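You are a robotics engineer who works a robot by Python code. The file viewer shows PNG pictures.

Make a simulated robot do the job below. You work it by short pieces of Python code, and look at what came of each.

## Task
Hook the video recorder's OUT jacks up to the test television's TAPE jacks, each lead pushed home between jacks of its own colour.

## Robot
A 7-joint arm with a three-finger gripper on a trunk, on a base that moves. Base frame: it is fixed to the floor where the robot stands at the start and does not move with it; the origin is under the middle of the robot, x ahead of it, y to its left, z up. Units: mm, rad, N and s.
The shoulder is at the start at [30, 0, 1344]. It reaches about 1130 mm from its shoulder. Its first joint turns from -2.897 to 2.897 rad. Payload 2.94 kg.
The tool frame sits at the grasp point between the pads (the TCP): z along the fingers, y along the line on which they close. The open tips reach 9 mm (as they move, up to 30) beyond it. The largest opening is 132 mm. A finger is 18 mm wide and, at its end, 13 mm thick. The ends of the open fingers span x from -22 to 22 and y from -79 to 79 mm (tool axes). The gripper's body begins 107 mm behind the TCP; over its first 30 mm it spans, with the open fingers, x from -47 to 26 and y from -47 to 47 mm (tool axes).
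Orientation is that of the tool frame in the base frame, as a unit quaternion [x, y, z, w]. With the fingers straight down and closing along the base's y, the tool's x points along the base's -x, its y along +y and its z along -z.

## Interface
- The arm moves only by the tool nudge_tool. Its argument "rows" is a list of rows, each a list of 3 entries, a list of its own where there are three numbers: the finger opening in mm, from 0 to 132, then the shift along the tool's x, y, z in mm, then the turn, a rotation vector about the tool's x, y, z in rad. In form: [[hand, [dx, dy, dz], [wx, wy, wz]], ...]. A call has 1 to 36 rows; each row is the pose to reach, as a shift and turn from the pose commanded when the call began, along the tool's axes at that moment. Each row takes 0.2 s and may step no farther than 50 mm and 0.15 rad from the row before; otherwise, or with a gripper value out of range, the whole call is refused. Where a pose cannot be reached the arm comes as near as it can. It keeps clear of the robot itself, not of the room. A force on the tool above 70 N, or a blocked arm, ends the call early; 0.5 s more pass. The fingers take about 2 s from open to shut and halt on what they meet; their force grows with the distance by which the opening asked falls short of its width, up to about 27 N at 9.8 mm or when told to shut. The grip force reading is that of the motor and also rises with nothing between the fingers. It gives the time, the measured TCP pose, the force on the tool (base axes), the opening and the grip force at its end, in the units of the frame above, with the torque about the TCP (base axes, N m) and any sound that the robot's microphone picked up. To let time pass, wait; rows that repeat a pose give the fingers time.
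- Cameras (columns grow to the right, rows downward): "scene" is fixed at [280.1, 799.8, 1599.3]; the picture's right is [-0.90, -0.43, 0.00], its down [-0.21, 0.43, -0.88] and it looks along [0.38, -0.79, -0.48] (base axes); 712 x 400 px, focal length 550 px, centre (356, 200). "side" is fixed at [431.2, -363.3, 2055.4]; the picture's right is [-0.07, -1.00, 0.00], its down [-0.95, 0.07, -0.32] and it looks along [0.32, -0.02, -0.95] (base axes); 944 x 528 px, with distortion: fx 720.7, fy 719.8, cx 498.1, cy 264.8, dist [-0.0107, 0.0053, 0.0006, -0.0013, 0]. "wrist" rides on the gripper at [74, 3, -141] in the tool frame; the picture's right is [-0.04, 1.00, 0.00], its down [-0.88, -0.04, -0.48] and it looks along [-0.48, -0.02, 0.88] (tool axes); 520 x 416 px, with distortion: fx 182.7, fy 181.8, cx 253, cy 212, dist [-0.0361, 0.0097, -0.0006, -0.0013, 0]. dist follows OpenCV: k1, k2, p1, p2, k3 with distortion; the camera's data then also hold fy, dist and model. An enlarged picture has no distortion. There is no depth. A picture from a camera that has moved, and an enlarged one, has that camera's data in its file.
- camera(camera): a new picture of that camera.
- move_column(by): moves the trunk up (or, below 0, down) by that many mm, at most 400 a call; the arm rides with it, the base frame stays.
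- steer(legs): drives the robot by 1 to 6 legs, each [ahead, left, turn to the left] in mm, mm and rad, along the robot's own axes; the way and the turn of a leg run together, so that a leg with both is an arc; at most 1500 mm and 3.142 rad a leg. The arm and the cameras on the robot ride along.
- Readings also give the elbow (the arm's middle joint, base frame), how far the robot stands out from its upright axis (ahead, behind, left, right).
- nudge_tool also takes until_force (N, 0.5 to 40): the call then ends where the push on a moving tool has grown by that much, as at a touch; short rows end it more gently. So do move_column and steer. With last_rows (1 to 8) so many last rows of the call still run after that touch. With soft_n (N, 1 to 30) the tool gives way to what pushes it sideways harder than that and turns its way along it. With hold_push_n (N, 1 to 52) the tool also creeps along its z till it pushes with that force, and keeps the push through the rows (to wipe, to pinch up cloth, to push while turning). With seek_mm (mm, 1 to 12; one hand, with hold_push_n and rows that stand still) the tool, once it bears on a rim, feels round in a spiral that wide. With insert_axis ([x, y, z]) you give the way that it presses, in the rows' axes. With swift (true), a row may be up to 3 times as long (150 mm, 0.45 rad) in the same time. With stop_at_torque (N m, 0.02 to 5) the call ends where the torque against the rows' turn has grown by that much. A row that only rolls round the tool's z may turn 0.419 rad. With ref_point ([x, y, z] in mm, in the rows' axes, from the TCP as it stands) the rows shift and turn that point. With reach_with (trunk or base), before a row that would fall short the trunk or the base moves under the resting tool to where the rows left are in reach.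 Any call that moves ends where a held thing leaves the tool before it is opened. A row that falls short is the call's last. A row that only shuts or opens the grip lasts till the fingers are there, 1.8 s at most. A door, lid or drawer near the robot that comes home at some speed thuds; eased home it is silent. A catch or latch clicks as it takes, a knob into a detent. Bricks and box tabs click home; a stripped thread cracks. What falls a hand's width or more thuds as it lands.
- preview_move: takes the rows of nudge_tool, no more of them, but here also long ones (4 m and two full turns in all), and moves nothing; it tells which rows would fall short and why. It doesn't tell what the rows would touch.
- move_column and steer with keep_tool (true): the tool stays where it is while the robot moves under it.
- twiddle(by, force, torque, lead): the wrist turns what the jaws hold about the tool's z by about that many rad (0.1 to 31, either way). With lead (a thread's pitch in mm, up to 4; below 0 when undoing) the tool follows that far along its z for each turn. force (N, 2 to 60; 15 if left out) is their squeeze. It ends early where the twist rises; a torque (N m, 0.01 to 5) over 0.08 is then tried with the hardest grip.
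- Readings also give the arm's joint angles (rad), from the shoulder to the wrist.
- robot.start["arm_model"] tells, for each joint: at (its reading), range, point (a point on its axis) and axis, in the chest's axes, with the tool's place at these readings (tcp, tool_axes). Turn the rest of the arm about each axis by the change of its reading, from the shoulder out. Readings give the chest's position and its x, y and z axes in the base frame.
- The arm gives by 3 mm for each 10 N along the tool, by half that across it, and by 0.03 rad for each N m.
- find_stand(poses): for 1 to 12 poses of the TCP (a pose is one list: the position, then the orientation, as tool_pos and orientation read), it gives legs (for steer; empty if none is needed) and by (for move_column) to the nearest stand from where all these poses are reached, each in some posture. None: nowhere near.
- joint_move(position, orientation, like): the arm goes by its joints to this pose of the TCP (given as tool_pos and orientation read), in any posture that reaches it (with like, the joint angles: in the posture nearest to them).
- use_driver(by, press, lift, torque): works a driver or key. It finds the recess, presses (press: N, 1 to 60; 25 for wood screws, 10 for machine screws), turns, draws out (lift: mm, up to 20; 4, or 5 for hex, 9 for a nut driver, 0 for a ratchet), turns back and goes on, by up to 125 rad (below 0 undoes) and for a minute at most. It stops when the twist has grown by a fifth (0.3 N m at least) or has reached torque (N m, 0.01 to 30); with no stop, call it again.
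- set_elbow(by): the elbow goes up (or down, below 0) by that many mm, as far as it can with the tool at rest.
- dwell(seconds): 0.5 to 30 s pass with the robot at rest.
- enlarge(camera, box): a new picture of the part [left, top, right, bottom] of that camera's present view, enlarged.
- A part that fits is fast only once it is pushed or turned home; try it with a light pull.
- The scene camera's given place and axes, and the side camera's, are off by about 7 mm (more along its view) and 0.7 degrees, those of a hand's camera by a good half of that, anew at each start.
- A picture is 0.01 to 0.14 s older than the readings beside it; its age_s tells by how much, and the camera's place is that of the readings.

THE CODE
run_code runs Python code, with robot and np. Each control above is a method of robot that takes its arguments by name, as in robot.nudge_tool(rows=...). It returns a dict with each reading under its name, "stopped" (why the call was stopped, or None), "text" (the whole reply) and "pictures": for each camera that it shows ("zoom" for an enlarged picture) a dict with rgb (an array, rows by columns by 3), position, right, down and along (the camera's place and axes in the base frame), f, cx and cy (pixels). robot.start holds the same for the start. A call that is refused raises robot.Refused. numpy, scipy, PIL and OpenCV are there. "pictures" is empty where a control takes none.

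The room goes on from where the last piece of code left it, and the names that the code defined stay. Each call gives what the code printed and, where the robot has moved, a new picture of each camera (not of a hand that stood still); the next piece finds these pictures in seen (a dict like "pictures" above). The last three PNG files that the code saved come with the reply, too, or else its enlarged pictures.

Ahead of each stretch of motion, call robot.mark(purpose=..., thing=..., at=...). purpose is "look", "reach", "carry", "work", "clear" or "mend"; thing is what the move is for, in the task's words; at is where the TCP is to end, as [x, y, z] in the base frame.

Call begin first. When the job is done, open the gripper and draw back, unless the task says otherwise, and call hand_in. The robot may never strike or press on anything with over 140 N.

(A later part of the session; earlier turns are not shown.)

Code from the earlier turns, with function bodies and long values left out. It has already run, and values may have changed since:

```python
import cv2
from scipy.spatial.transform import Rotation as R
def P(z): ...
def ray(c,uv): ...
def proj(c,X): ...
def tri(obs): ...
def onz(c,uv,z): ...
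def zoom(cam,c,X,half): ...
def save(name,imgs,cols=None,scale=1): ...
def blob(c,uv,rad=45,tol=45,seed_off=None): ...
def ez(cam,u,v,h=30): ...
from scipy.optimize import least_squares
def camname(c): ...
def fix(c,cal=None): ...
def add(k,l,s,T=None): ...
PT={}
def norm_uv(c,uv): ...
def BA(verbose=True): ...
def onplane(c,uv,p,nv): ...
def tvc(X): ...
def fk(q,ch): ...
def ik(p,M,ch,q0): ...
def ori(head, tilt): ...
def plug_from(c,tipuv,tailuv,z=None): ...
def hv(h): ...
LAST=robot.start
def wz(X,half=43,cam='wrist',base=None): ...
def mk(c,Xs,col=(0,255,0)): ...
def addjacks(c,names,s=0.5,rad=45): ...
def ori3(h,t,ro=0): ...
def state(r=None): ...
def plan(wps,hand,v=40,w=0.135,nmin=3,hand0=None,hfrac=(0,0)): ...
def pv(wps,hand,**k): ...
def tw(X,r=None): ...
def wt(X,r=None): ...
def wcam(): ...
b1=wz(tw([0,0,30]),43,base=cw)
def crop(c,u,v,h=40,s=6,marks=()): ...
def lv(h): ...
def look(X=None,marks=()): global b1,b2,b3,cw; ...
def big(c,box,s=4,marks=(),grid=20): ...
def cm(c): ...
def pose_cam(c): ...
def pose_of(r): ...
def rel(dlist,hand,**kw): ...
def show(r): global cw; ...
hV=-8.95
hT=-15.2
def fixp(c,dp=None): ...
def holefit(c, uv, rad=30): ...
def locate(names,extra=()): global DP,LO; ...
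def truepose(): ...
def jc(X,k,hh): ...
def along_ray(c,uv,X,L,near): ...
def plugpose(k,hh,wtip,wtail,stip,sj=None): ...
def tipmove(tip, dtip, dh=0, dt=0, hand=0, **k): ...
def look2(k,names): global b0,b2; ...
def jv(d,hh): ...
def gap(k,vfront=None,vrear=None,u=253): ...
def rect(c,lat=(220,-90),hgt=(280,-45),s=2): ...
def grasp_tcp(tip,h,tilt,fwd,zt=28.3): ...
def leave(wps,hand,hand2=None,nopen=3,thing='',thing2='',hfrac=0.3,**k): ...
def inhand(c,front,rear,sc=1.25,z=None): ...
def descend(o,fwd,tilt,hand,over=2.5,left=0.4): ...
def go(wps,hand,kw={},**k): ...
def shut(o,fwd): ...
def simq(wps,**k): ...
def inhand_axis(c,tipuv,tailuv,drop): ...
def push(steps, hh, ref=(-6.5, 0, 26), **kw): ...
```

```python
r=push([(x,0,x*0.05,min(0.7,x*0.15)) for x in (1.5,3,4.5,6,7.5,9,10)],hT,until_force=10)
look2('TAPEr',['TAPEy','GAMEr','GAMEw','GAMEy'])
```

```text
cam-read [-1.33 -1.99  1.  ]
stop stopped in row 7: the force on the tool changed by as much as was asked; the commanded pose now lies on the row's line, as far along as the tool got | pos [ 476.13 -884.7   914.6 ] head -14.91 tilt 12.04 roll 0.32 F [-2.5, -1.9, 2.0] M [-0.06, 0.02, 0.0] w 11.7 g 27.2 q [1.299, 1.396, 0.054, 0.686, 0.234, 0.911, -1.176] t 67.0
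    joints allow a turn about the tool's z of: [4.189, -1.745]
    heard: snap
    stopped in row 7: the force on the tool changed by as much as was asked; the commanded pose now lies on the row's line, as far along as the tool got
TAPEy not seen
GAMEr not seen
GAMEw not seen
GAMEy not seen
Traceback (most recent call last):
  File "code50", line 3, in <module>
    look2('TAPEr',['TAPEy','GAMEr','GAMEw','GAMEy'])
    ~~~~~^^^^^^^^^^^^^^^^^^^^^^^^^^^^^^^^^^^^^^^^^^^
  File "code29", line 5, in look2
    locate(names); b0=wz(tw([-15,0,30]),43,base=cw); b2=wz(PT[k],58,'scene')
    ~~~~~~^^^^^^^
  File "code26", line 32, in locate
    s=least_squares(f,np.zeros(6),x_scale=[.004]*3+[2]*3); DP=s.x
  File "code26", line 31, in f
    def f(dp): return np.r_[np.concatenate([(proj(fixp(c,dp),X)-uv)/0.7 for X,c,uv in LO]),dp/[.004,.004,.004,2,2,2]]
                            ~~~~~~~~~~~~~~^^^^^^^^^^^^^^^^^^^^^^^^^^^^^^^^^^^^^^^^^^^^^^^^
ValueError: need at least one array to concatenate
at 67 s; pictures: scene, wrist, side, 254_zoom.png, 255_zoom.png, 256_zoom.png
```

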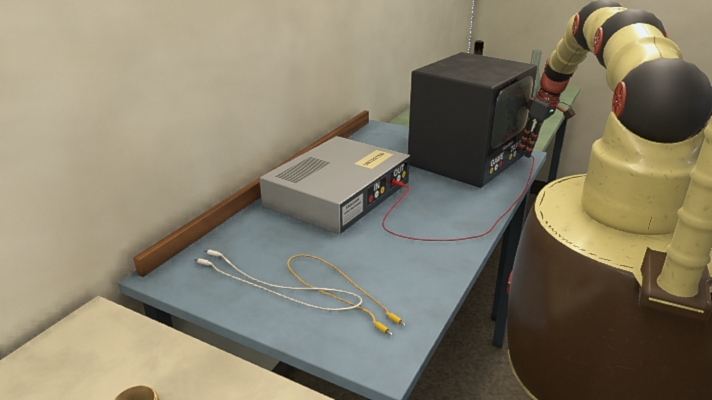

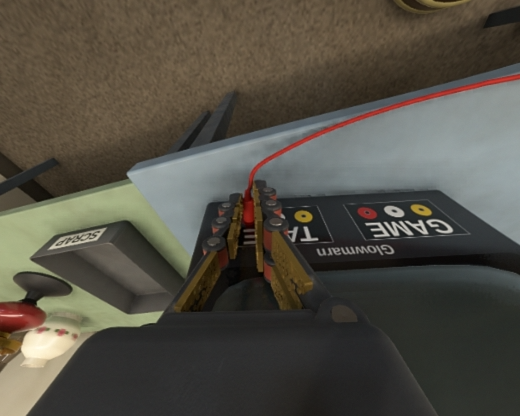

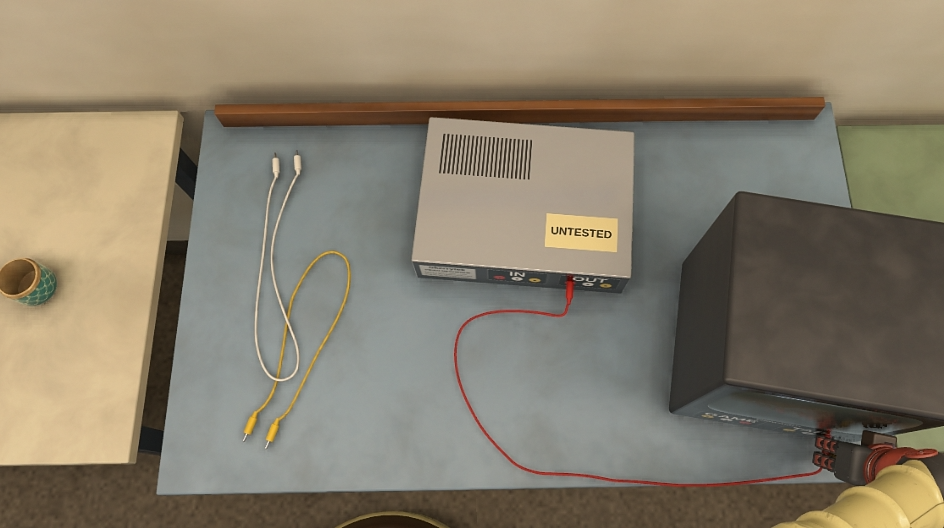

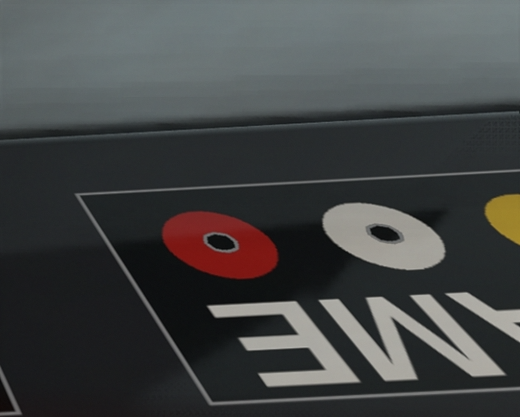

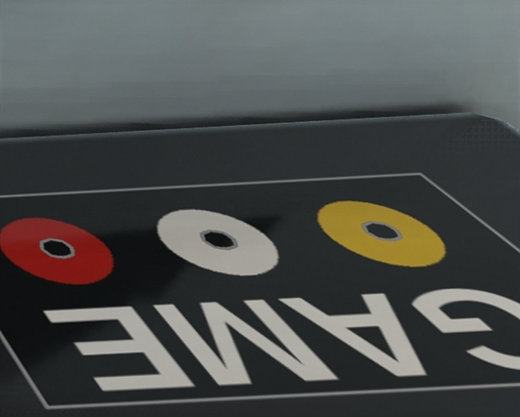

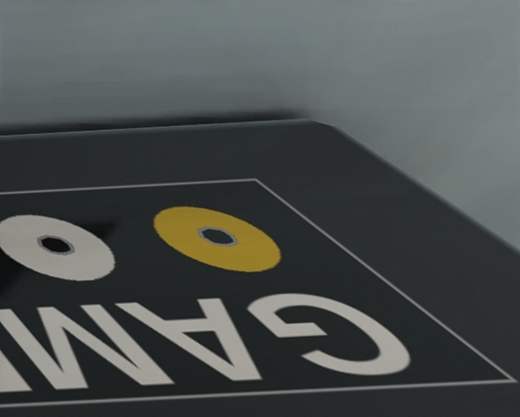

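```python
TVN=['TAPEr','TAPEw','TAPEy','GAMEr','GAMEw','GAMEy']; VN=['OUTr','OUTw','OUTy','INr','INw','INy']
PT0={k:v.copy() for k,v in PT.items()}; hT0,hV0=hT,hV
def moved(x,k,c0): return c0+R.from_euler('z',x[2],degrees=True).apply(PT0[k]-c0)+[x[0],x[1],0]
def rereg(unit,vis,x0):
    global hT,hV
    names=TVN if unit=='TV' else VN; c0=PT0[names[0]]; ob=[]; ims=[]
    for cam,half in (('scene',58),('side',78)):
        c=wz(np.mean([PT0[k] for k in names],0),half,cam); im=c['rgb'].copy()
        for k in vis[cam]:
            uv=proj(fix(c),moved(x0,k,c0)); b,a=blob(c,uv); 
            if a>100: ob.append((k,c,b)); cv2.drawMarker(im,tuple(b.astype(int).tolist()),(0,255,0),0,7,1)
            else: print('missed',cam,k)
        ims.append(im)
    s=least_squares(lambda x:np.concatenate([proj(fix(c),moved(x,k,c0))-b for k,c,b in ob]),x0,loss='soft_l1')
    print('shift',s.x,'res',s.fun)
    for k in names: PT[k]=moved(s.x,k,c0)
    if unit=='TV': hT=hT0+s.x[2]
    else: hV=hV0+s.x[2]
    save('c.png',ims); return s.x
xTV=rereg('TV',{'scene':['TAPEy','GAMEr','GAMEw','GAMEy'],'side':['TAPEy','GAMEr','GAMEw','GAMEy']},np.array([9,-4,2.2]))
look2('TAPEr',['TAPEy','GAMEr','GAMEw','GAMEy'])
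```

```text
shift [ 6.97 -4.64  1.33] res [-0.42 -0.01 -0.26 -0.23 -0.22 -0.33 -0.14 -0.45  0.24  0.17  0.21  0.23 -0.16  0.16 -0.34  0.07]
dp [ 0.08 -0.    0.14] [-2.83  1.12  0.3 ] res [-0.04 -0.04  0.13 -0.03 -0.37  0.15  0.29 -0.13] sd [0.56 0.16 0.6 ]
true TCP [ 472.64 -884.58  915.4 ] tip (if unmoved) rel jack [16.32 -0.32  3.09]
at 67 s; pictures: c.png, b.png
```

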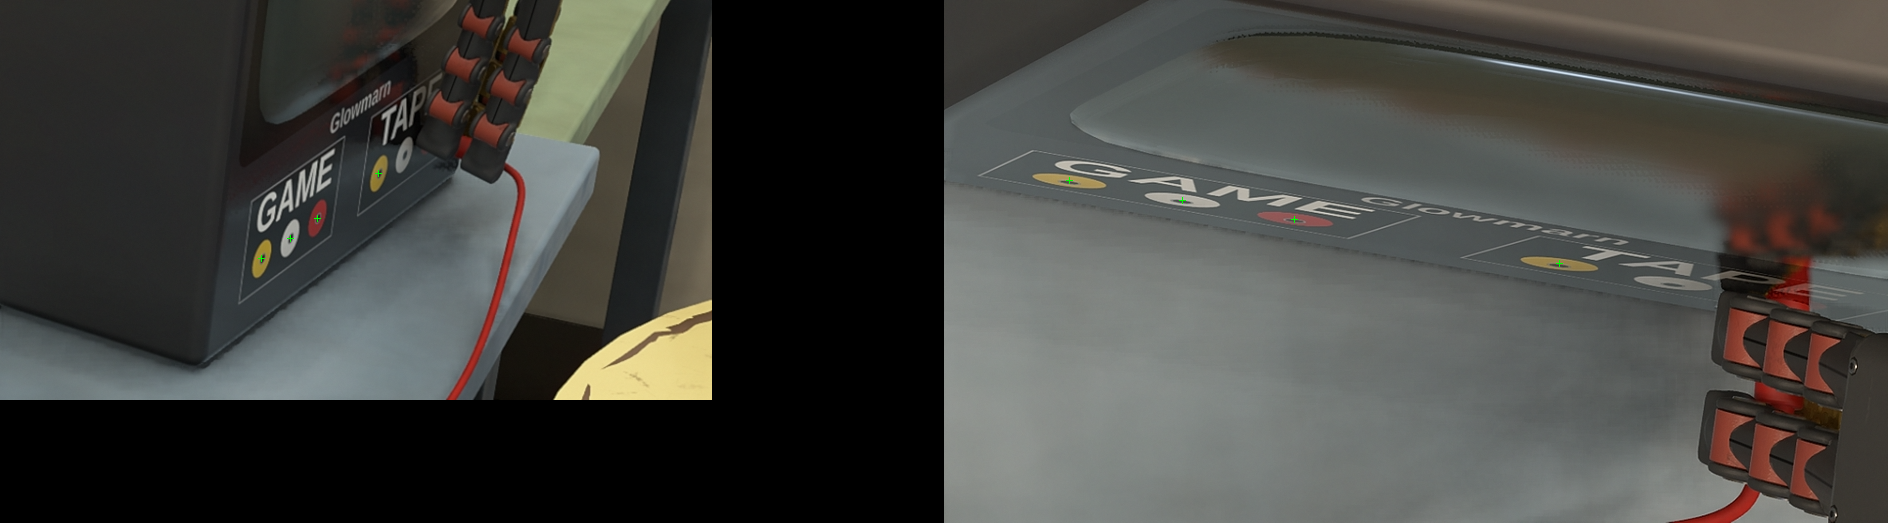

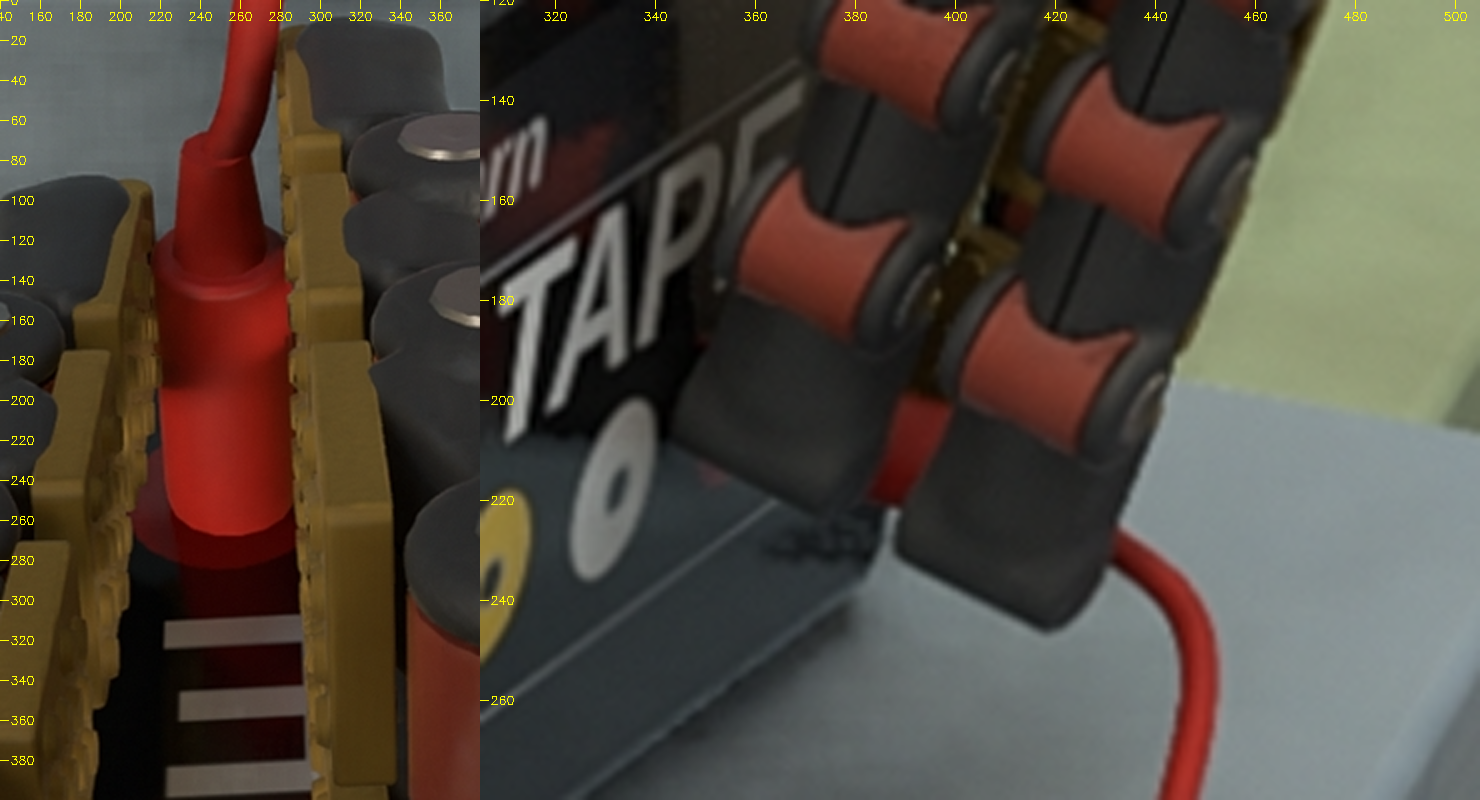

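```python
gap('TAPEr',267.5,149,253)
robot.mark(purpose='work',thing='red lead, light pull to check',at=[float(x) for x in state()[:3]])
r=rel([-hv(hT)*x for x in (1.5,3,3.6,3.6)],0)
look2('TAPEr',['TAPEy','GAMEr','GAMEw','GAMEy'])
w1=wz(PT['W2tip']-[25,-20,0],78,'side'); w2=wz(PT['W2tip']-[25,-20,0],58,'scene')
save('c.png',[mk(w1,[PT['W1tip'],PT['W2tip']]),mk(w2,[PT['W1tip'],PT['W2tip']])])
```

```text
front [-0.36 -0.08  5.9 ]
rear [-26.63   1.82   5.9 ]
cam-read [-2.07 -2.13 -0.51]
stop None | pos [ 475.46 -884.47  913.45] head -14.97 tilt 12.81 roll 0.13 F [5.7, -4.5, -2.2] M [-0.08, -0.01, -0.1] w 11.7 g 26.3 q [1.302, 1.372, 0.07, 0.712, 0.253, 0.883, -1.196] t 67.8
    joints allow a turn about the tool's z of: [4.189, -1.745]
dp [ 0.11 -0.03  0.12] [-1.82  1.21  1.57] res [-0.02 -0.06 -0.06  0.14 -0.08 -0.02  0.17 -0.07] sd [0.56 0.16 0.59]
true TCP [ 472.61 -884.32  914.76] tip (if unmoved) rel jack [16.53 -0.16  3.1 ]
at 68 s; pictures: scene, wrist, side, b.png, c.png
```

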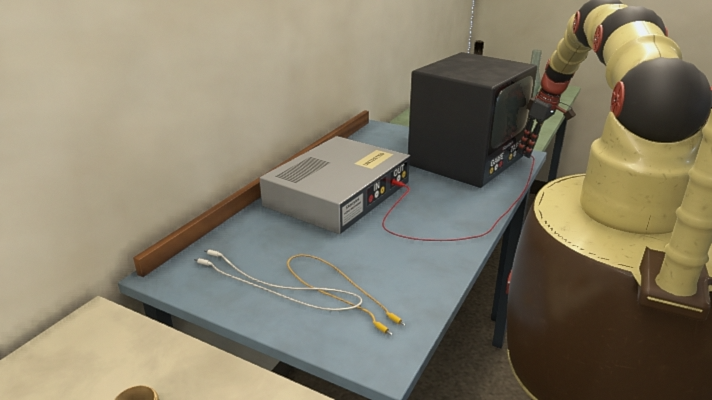

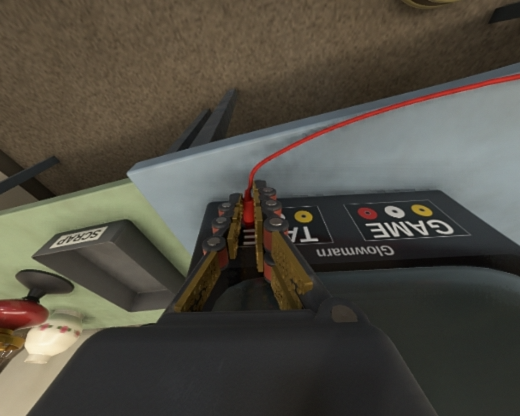

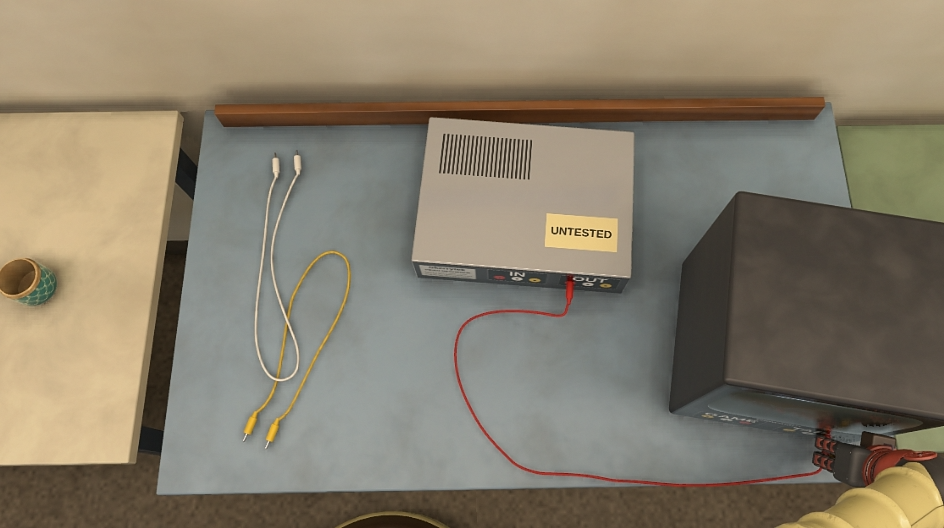

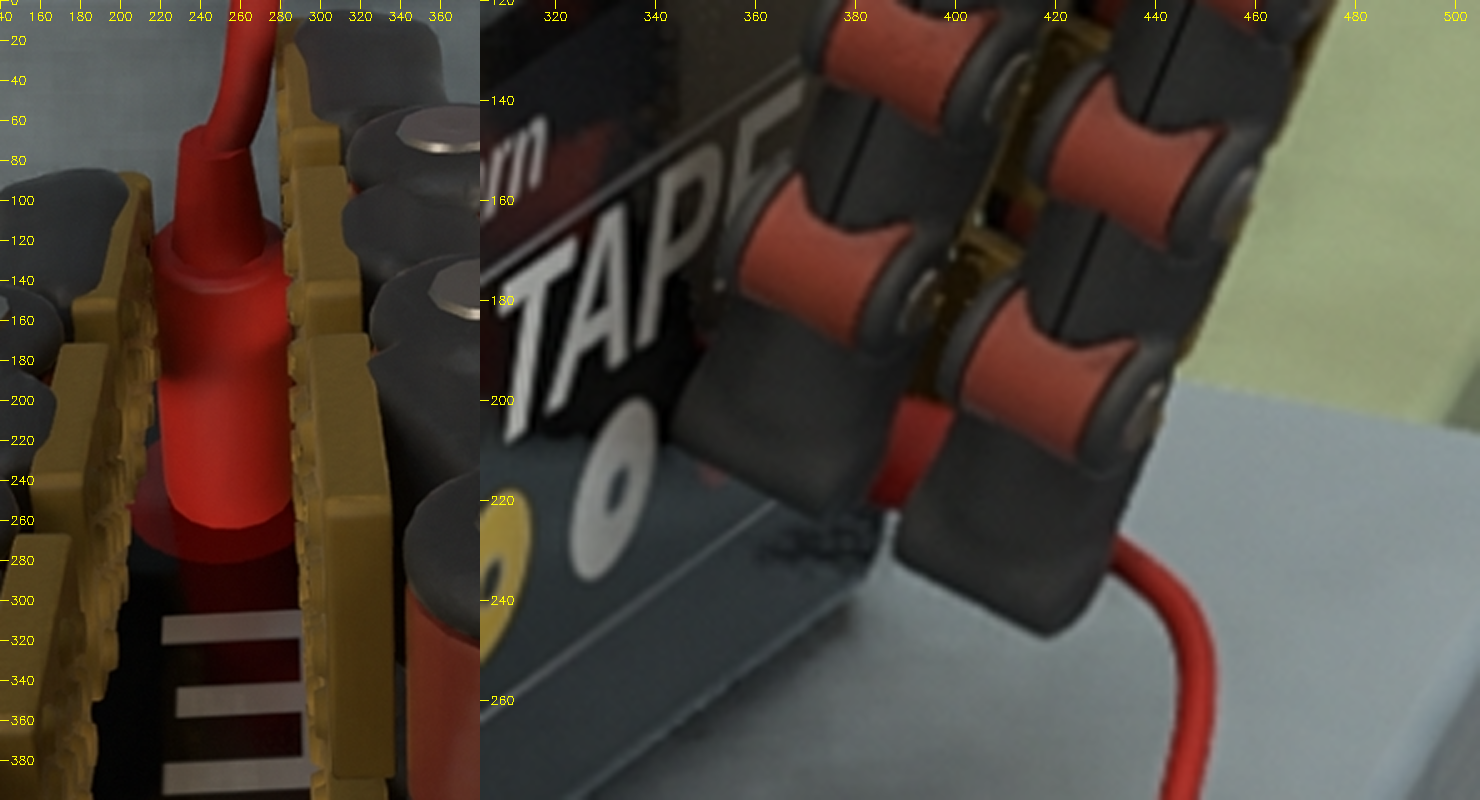

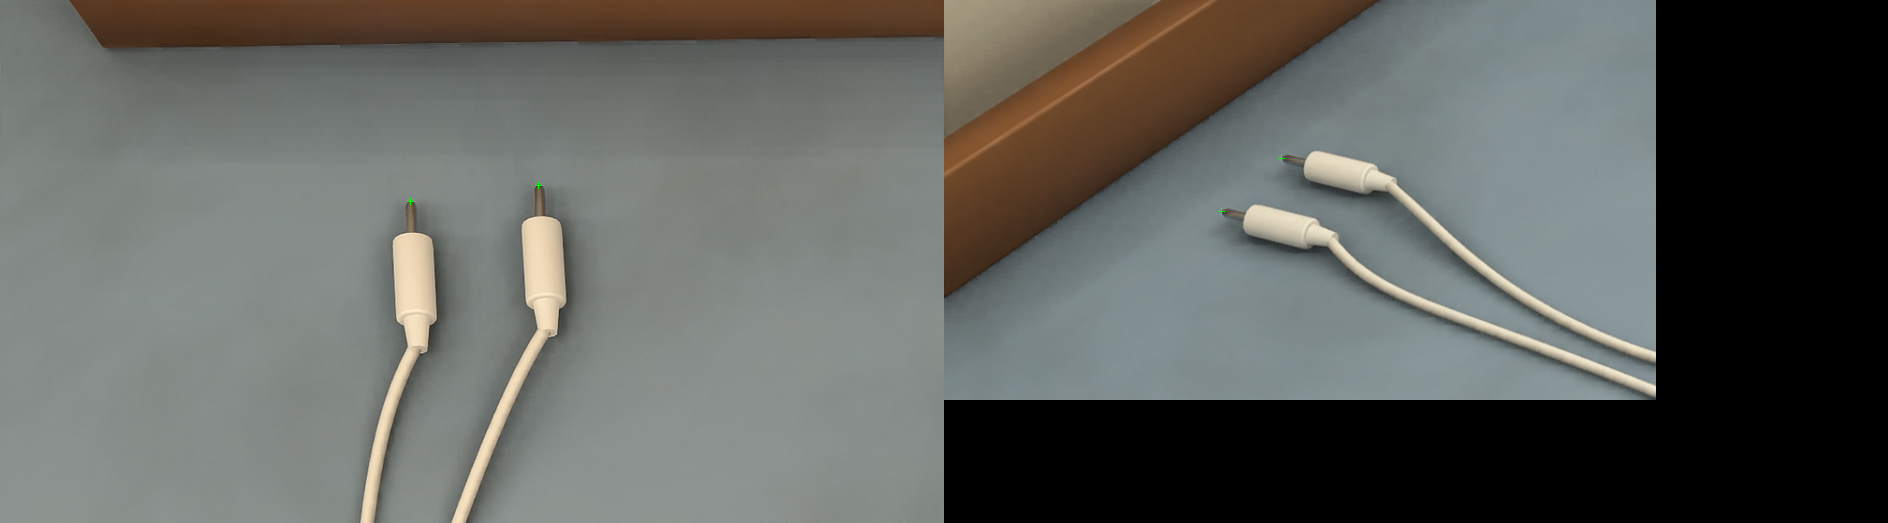

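```python
h=4.3; g=grasp_tcp(PT['W2tip'],h,5,41); s=state()
wp=[[*(s[:3]+jv([-12,0,32],hT)),hT,12],[460,-625,985,-12,4],[680,-350,1000,-4,3],[*(g+[2,0,28]),h,5]]
print(simq(wp,v=46)[::3])
r=leave(wp,20,24,thing='red lead, television end',thing2='white lead, first plug',v=46)
look(tw([-8,0,35]))
```

```text
[[ 470.2  -883.97  927.21  -14.51   12.53    1.31    1.37    0.07    0.71    0.24    0.9    -1.2     0.  ]
 [ 460.84 -789.09  972.15  -12.87    7.7     1.26    1.01    0.22    1.13    0.17    0.72   -1.16    0.  ]
 [ 460.03 -656.81  982.78  -12.29    4.38    1.18    0.73    0.36    1.5     0.12    0.51   -1.07    0.  ]
 [ 494.76 -532.35  992.03  -10.06    3.49    1.02    0.55    0.44    1.75    0.12    0.36   -0.96    0.  ]
 [ 585.85 -436.36  997.83   -6.87    3.12    0.76    0.52    0.44    1.8     0.1     0.34   -0.73    0.  ]
 [ 683.42 -346.49  999.99   -3.9     3.      0.51    0.56    0.41    1.74    0.06    0.38   -0.5     0.  ]
 [ 778.38 -254.35  990.93   -1.34    3.17    0.3     0.67    0.37    1.61    0.04    0.45   -0.31    0.  ]
 [ 877.19 -168.9   967.85    1.      3.63    0.13    0.85    0.29    1.38    0.02    0.56   -0.17    0.  ]
 [ 979.34  -91.02  934.64    3.07    4.37    0.01    1.14    0.17    1.03    0.01    0.73   -0.07    0.  ]
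 [1049.27  -43.49  908.61    4.3     5.     -0.04    1.46    0.01    0.65    0.01    0.94   -0.03    0.  ]]
28 every row is in reach
opened 19.7 [-0.6, -1.0, -0.3] None
cam-read [-1.64  0.17 -0.87]
stop None | pos [1048.58  -40.51  913.17] head 4.29 tilt 4.85 roll -0.06 F [-0.4, 0.4, -0.6] M [0.0, -0.02, 0.01] w 23.3 g 0.1 q [-0.045, 1.361, 0.094, 0.682, 0.003, 0.909, -0.037] t 76.7
    joints allow a turn about the tool's z of: [2.967, -2.967]
at 77 s; pictures: scene, wrist, side, a.png
```

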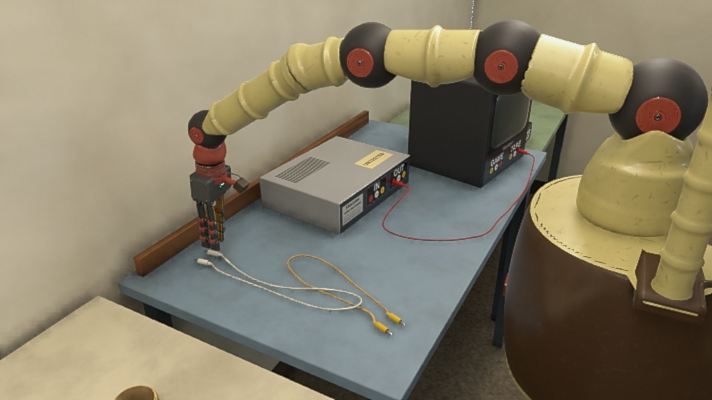

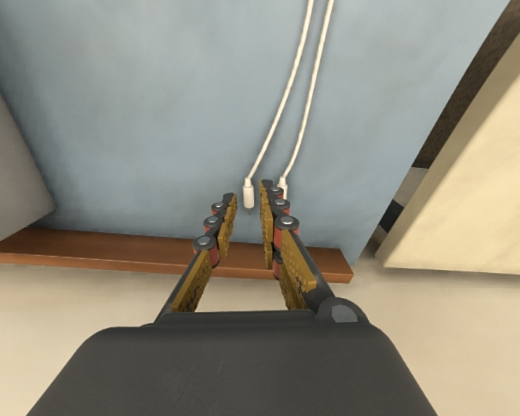

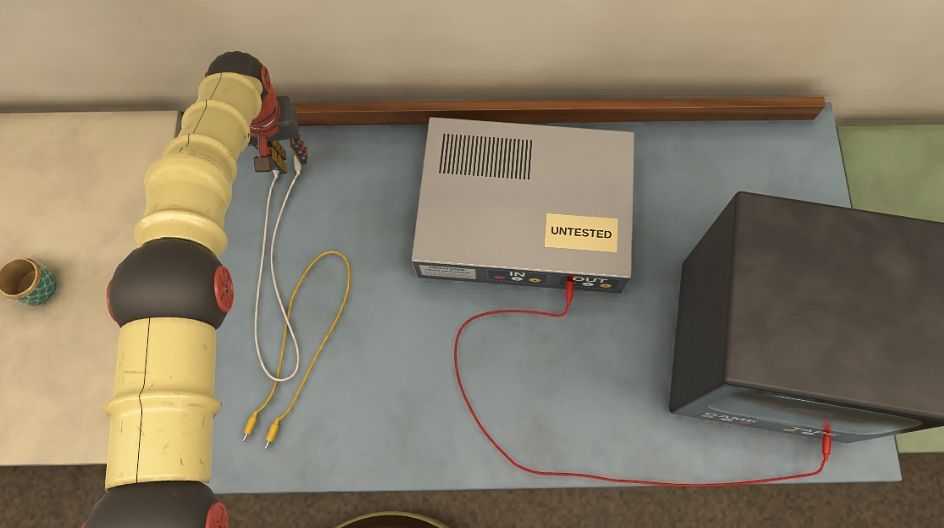

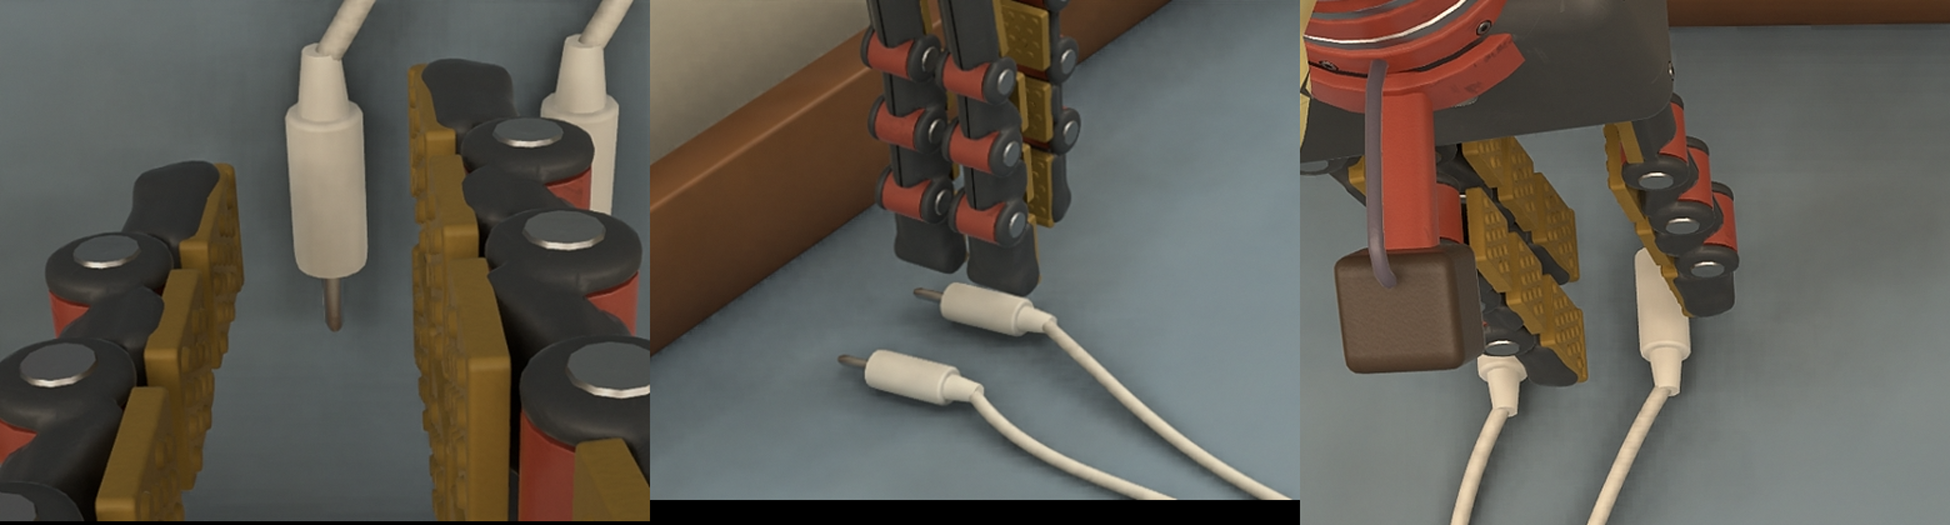

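```python
o=inhand(b1,(331,278),(324,129))
r=descend(o,26.8,5,24,left=0.2,over=3.5)
look(tw([-8,0,28]))
```

```text
body front fwd, left, tcp height, dhead, len [24.9  -0.09 62.23 -0.75 26.13]
move [ -1.87  -0.43 -31.86]
cam-read [-1.01 -2.04  0.55]
stop stopped in row 12: the force on the tool changed by as much as was asked; the commanded pose now lies on the row's line, as far along as the tool got | pos [1046.4   -44.02  880.48] head 4.35 tilt 5.23 roll 0.08 F [1.3, 0.4, 1.1] M [0.04, 0.0, -0.02] w 23.9 g 0.6 q [-0.04, 1.415, 0.096, 0.648, 0.009, 0.885, -0.044] t 79.8
    joints allow a turn about the tool's z of: [2.967, -2.967]
    stopped in row 12: the force on the tool changed by as much as was asked; the commanded pose now lies on the row's line, as far along as the tool got
at 80 s; pictures: scene, wrist, side, a.png
```

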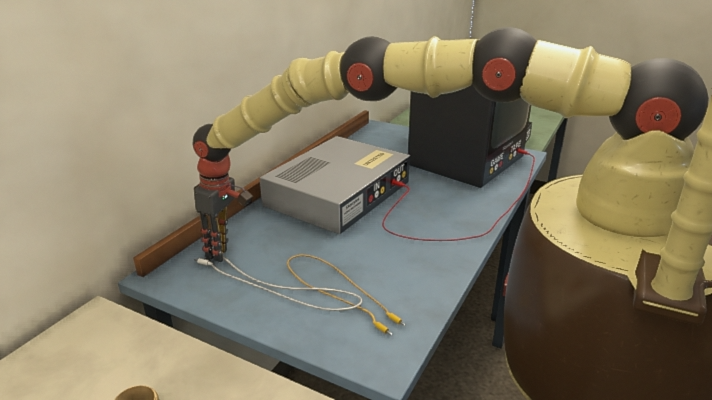

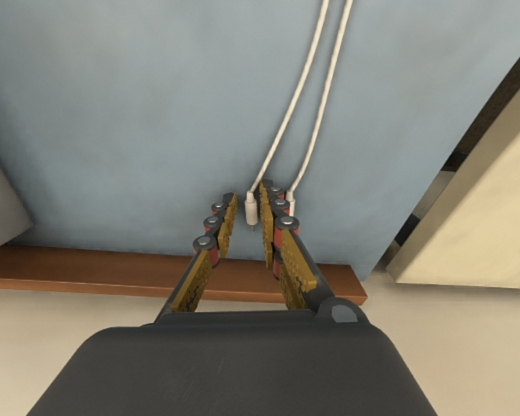

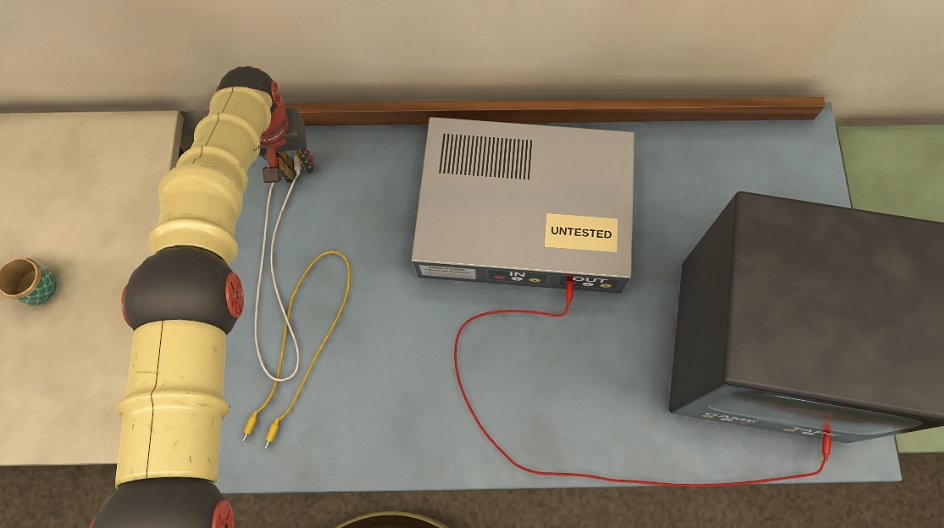

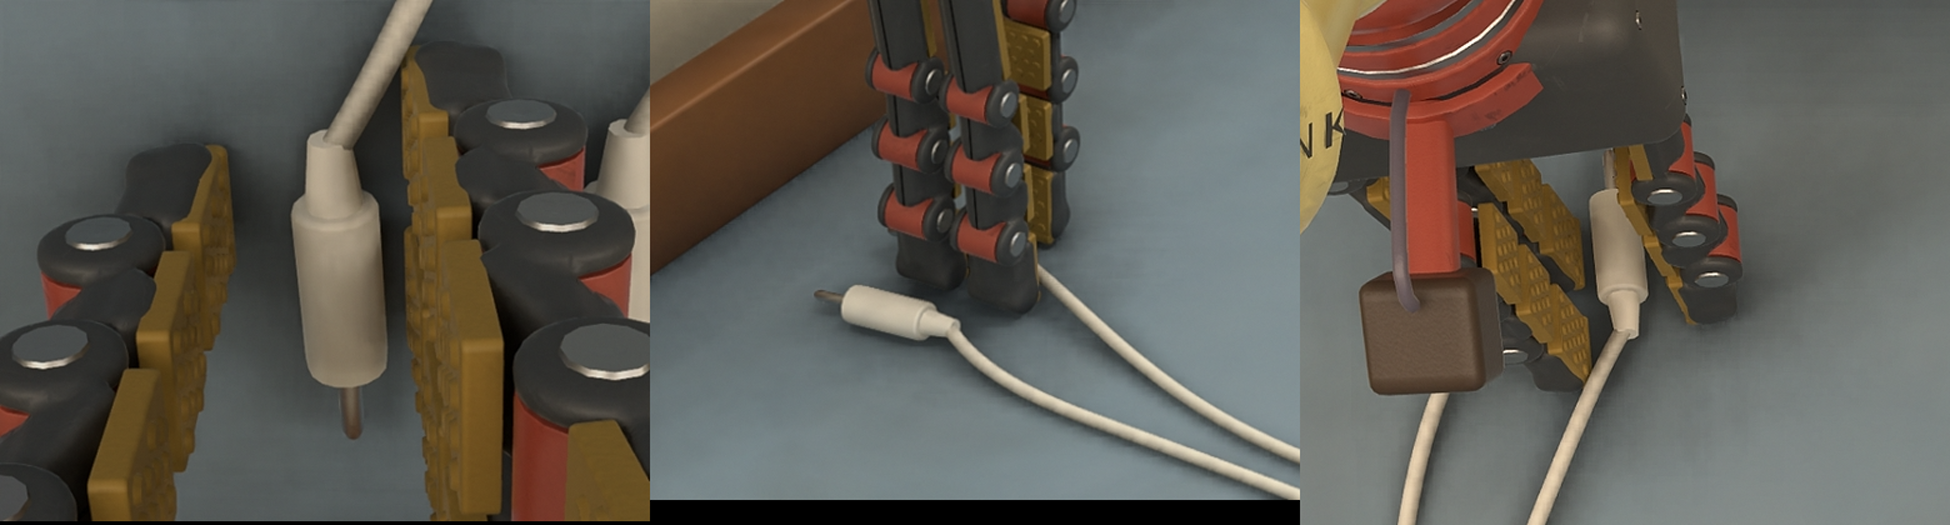

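```python
o=inhand(b1,(347,387),(335,226),z=LAST['_cam'][0][2]-32+11.9)
r=shut(o,26.8)
look(tw([-8,0,28]))
```

```text
body front fwd, left, tcp height, dhead, len [27.76  3.25 30.25  0.9  26.62]
cam-read [-0.49 -1.4   1.26]
stop None | pos [1048.15  -41.5   879.83] head 4.34 tilt 5.05 roll -0.04 F [-1.5, -1.9, 4.4] M [0.0, 0.1, 0.03] w 11.9 g 26.4 q [-0.042, 1.435, 0.086, 0.628, 0.005, 0.899, -0.038] t 81.7
    joints allow a turn about the tool's z of: [2.967, -2.967]
at 82 s; pictures: scene, wrist, side, a.png
```

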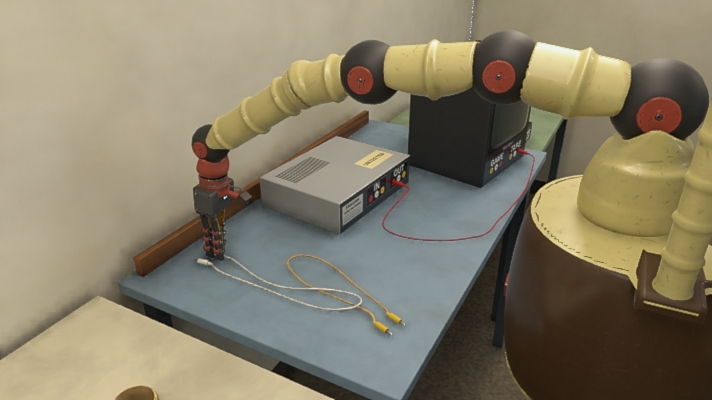

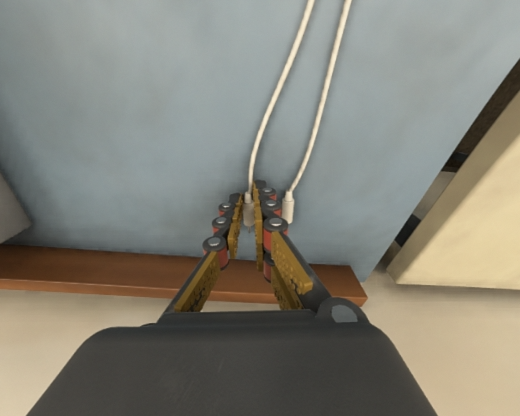

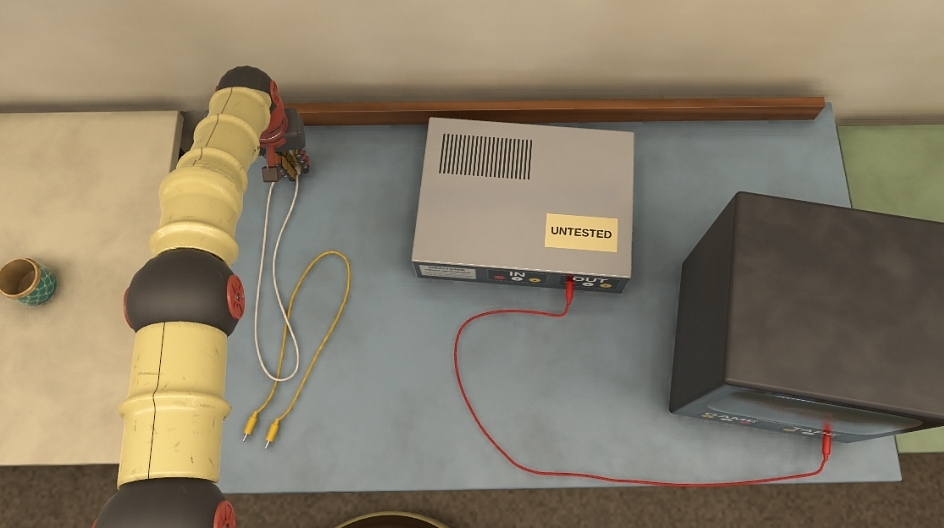

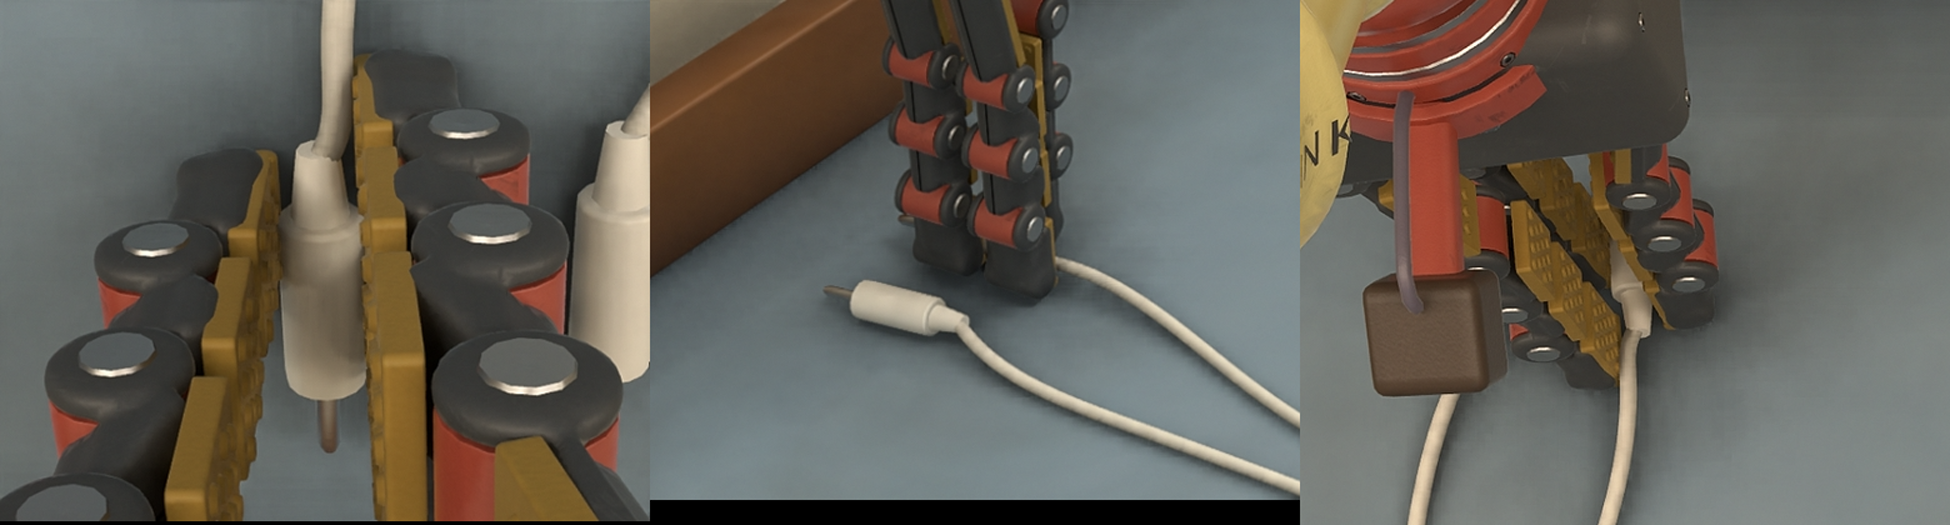

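```python
TIP=inhand_axis(b1,(329/1.25,453/1.25-8.5),(317/1.25,149/1.25),25.2)
def pre_for(k,hh,tilt,back=11):
    return PT[k]-hv(hh)*back-ori3(hh,tilt)@TIP+[2.8,0.8,-1.2]
pre=pre_for('OUTw',hV,5.3)+[0,0,2.5]
robot.mark(purpose='carry',thing='white lead, to the recorder OUT white jack',at=[float(x) for x in pre+hv(hV)*10])
s=state()
wp=[[s[0]-14,s[1]-8,925,4,5],[770,-240,1000,-3,4],[*(pre+jv([-22,14,40],hV)),hV+1,5],[*pre,hV+1,5.3]]
print(simq(wp)[::2])
r=go(wp,0)
if not r['stopped']: look2('OUTw',['OUTw','INy','INw','INr'])
```

```text
tip [-38.86  -0.26  28.73] tail [10.37  0.72 24.38] L 49.42691347038487
[[1045.43  -42.94  892.23    4.27    5.04   -0.03    1.42    0.09    0.64    0.01    0.9    -0.04    0.  ]
 [1013.76  -60.77  940.95    3.52    4.92   -0.01    1.19    0.18    0.88    0.01    0.81   -0.05    0.  ]
 [ 950.4   -94.83  967.09    2.08    4.66    0.03    0.96    0.29    1.14    0.01    0.68   -0.08    0.  ]
 [ 885.94 -132.95  983.5     0.55    4.39    0.09    0.79    0.37    1.34    0.02    0.57   -0.12    0.  ]
 [ 824.31 -177.13  994.51   -1.07    4.15    0.17    0.66    0.43    1.5     0.03    0.49   -0.18    0.  ]
 [ 773.3  -233.55  999.94   -2.83    4.      0.29    0.58    0.46    1.6     0.04    0.43   -0.27    0.  ]
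 [ 746.97 -305.38  997.45   -4.52    4.09    0.42    0.58    0.47    1.6     0.06    0.43   -0.39    0.  ]
 [ 728.63 -379.5   990.52   -6.01    4.3     0.55    0.62    0.45    1.55    0.07    0.45   -0.51    0.  ]
 [ 714.71 -453.92  978.53   -7.29    4.6     0.66    0.7     0.43    1.46    0.09    0.49   -0.61    0.  ]
 [ 710.59 -522.35  949.94   -7.95    5.08    0.75    0.83    0.39    1.33    0.1     0.53   -0.7     0.  ]
 [ 727.59 -533.56  917.52   -7.95    5.3     0.75    0.93    0.37    1.24    0.1     0.53   -0.69    0.  ]]
cam-read [-0.45 -1.35 -0.77]
stop None | pos [ 724.08 -532.97  912.51] head -8.05 tilt 5.37 roll 0.29 F [0.7, 0.2, 1.1] M [-0.03, -0.06, 0.0] w 11.9 g 26.7 q [0.738, 0.887, 0.431, 1.222, 0.115, 0.525, -0.698] t 87.0
    joints allow a turn about the tool's z of: [3.665, -2.269]
dp [-0.04 -0.    0.01] [-2.25 -1.4   1.64] res [-0.25 -0.06  0.17  0.22  0.3  -0.05 -0.26 -0.13] sd [0.36 0.25 0.44]
true TCP [ 721.6  -535.05  913.77] tip (if unmoved) rel jack [-14.02  -0.39  -2.39]
at 87 s; pictures: scene, wrist, side, b.png
```

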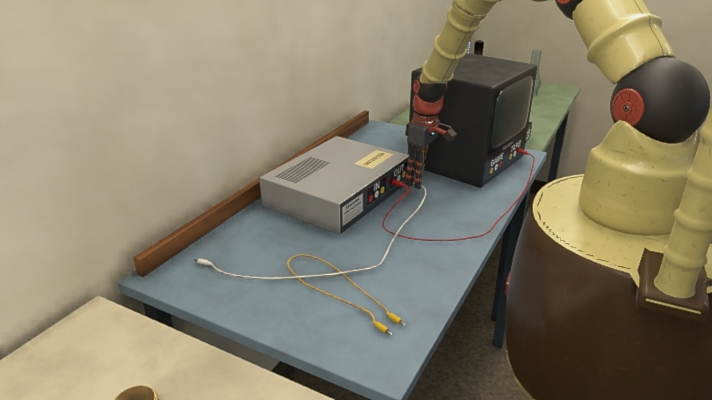

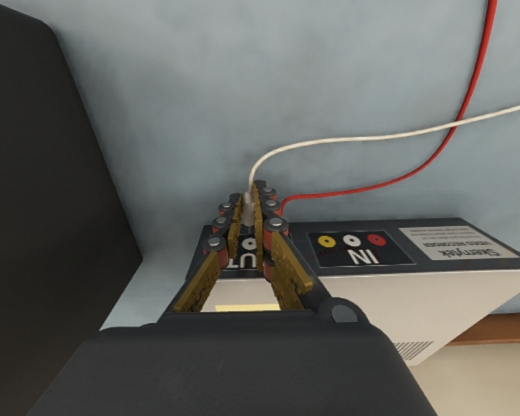

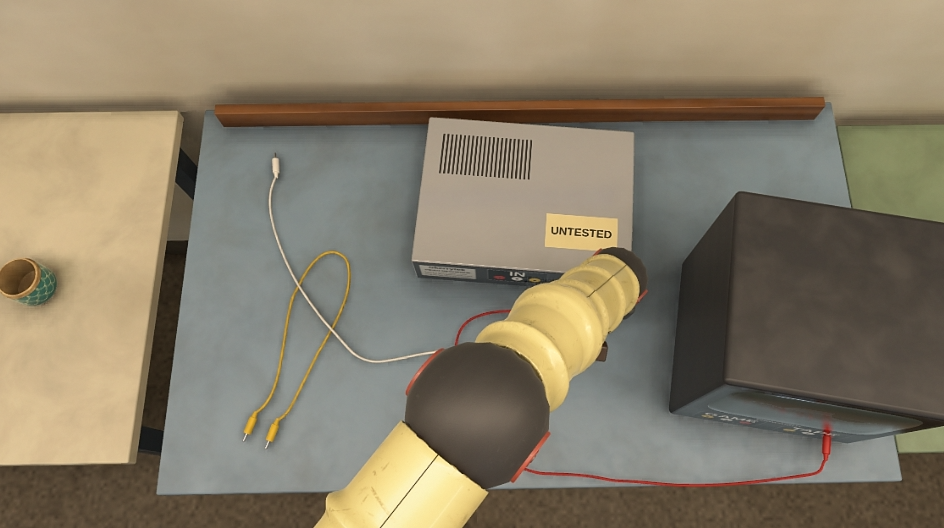

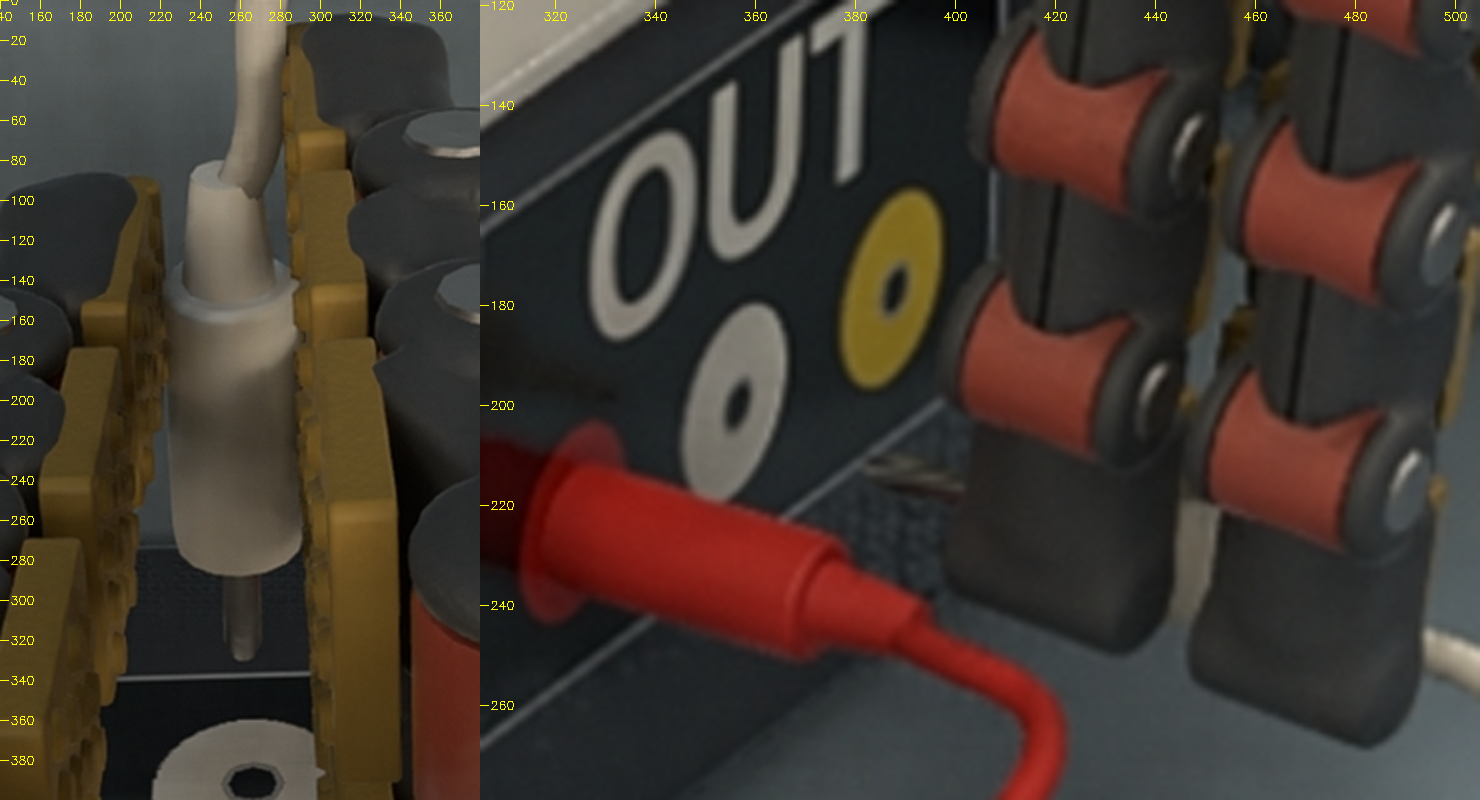

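```python
tip,a=plugpose('OUTw',hV,(261.5,321.5),(252.5,89),(385,211.5),('OUTw',(356.6,200)))
def approach(k,hh,tip):
    global TIP
    p,M=truepose(); tip=(tip+p+M@TIP)/2; TIP=M.T@(tip-p)
    d=PT[k]-hv(hh)*2-tip
    return rel([d*0.2,d*0.55,d*0.85,d],0)
r=approach('OUTw',hV,tip)
look2('OUTw',['INy','INw','INr'])
```

```text
off [-0.68 -0.2 ] err [0.26 0.26] tip rel jack (fwd,left,up) [-13.99  -0.35  -2.07] head -0.32 pitch 1.14 tip in tool [-40.5   -0.25  28.56]
cam-read [-0.45 -1.8   0.99]
stop None | pos [ 737.27 -533.4   914.99] head -8.02 tilt 5.33 roll 0.34 F [-0.4, 0.3, -0.2] M [0.0, -0.03, 0.0] w 11.9 g 26.8 q [0.726, 0.906, 0.415, 1.196, 0.11, 0.55, -0.681] t 88.2
    joints allow a turn about the tool's z of: [3.665, -2.269]
dp [0.03 0.01 0.02] [-1.58 -0.32 -0.15] res [-0.26  0.01  0.31 -0.16 -0.07  0.12] sd [0.7  0.3  0.79]
true TCP [ 735.47 -534.62  915.34] tip (if unmoved) rel jack [-0.37  2.28 -0.65]
at 88 s; pictures: scene, wrist, side, b.png
```

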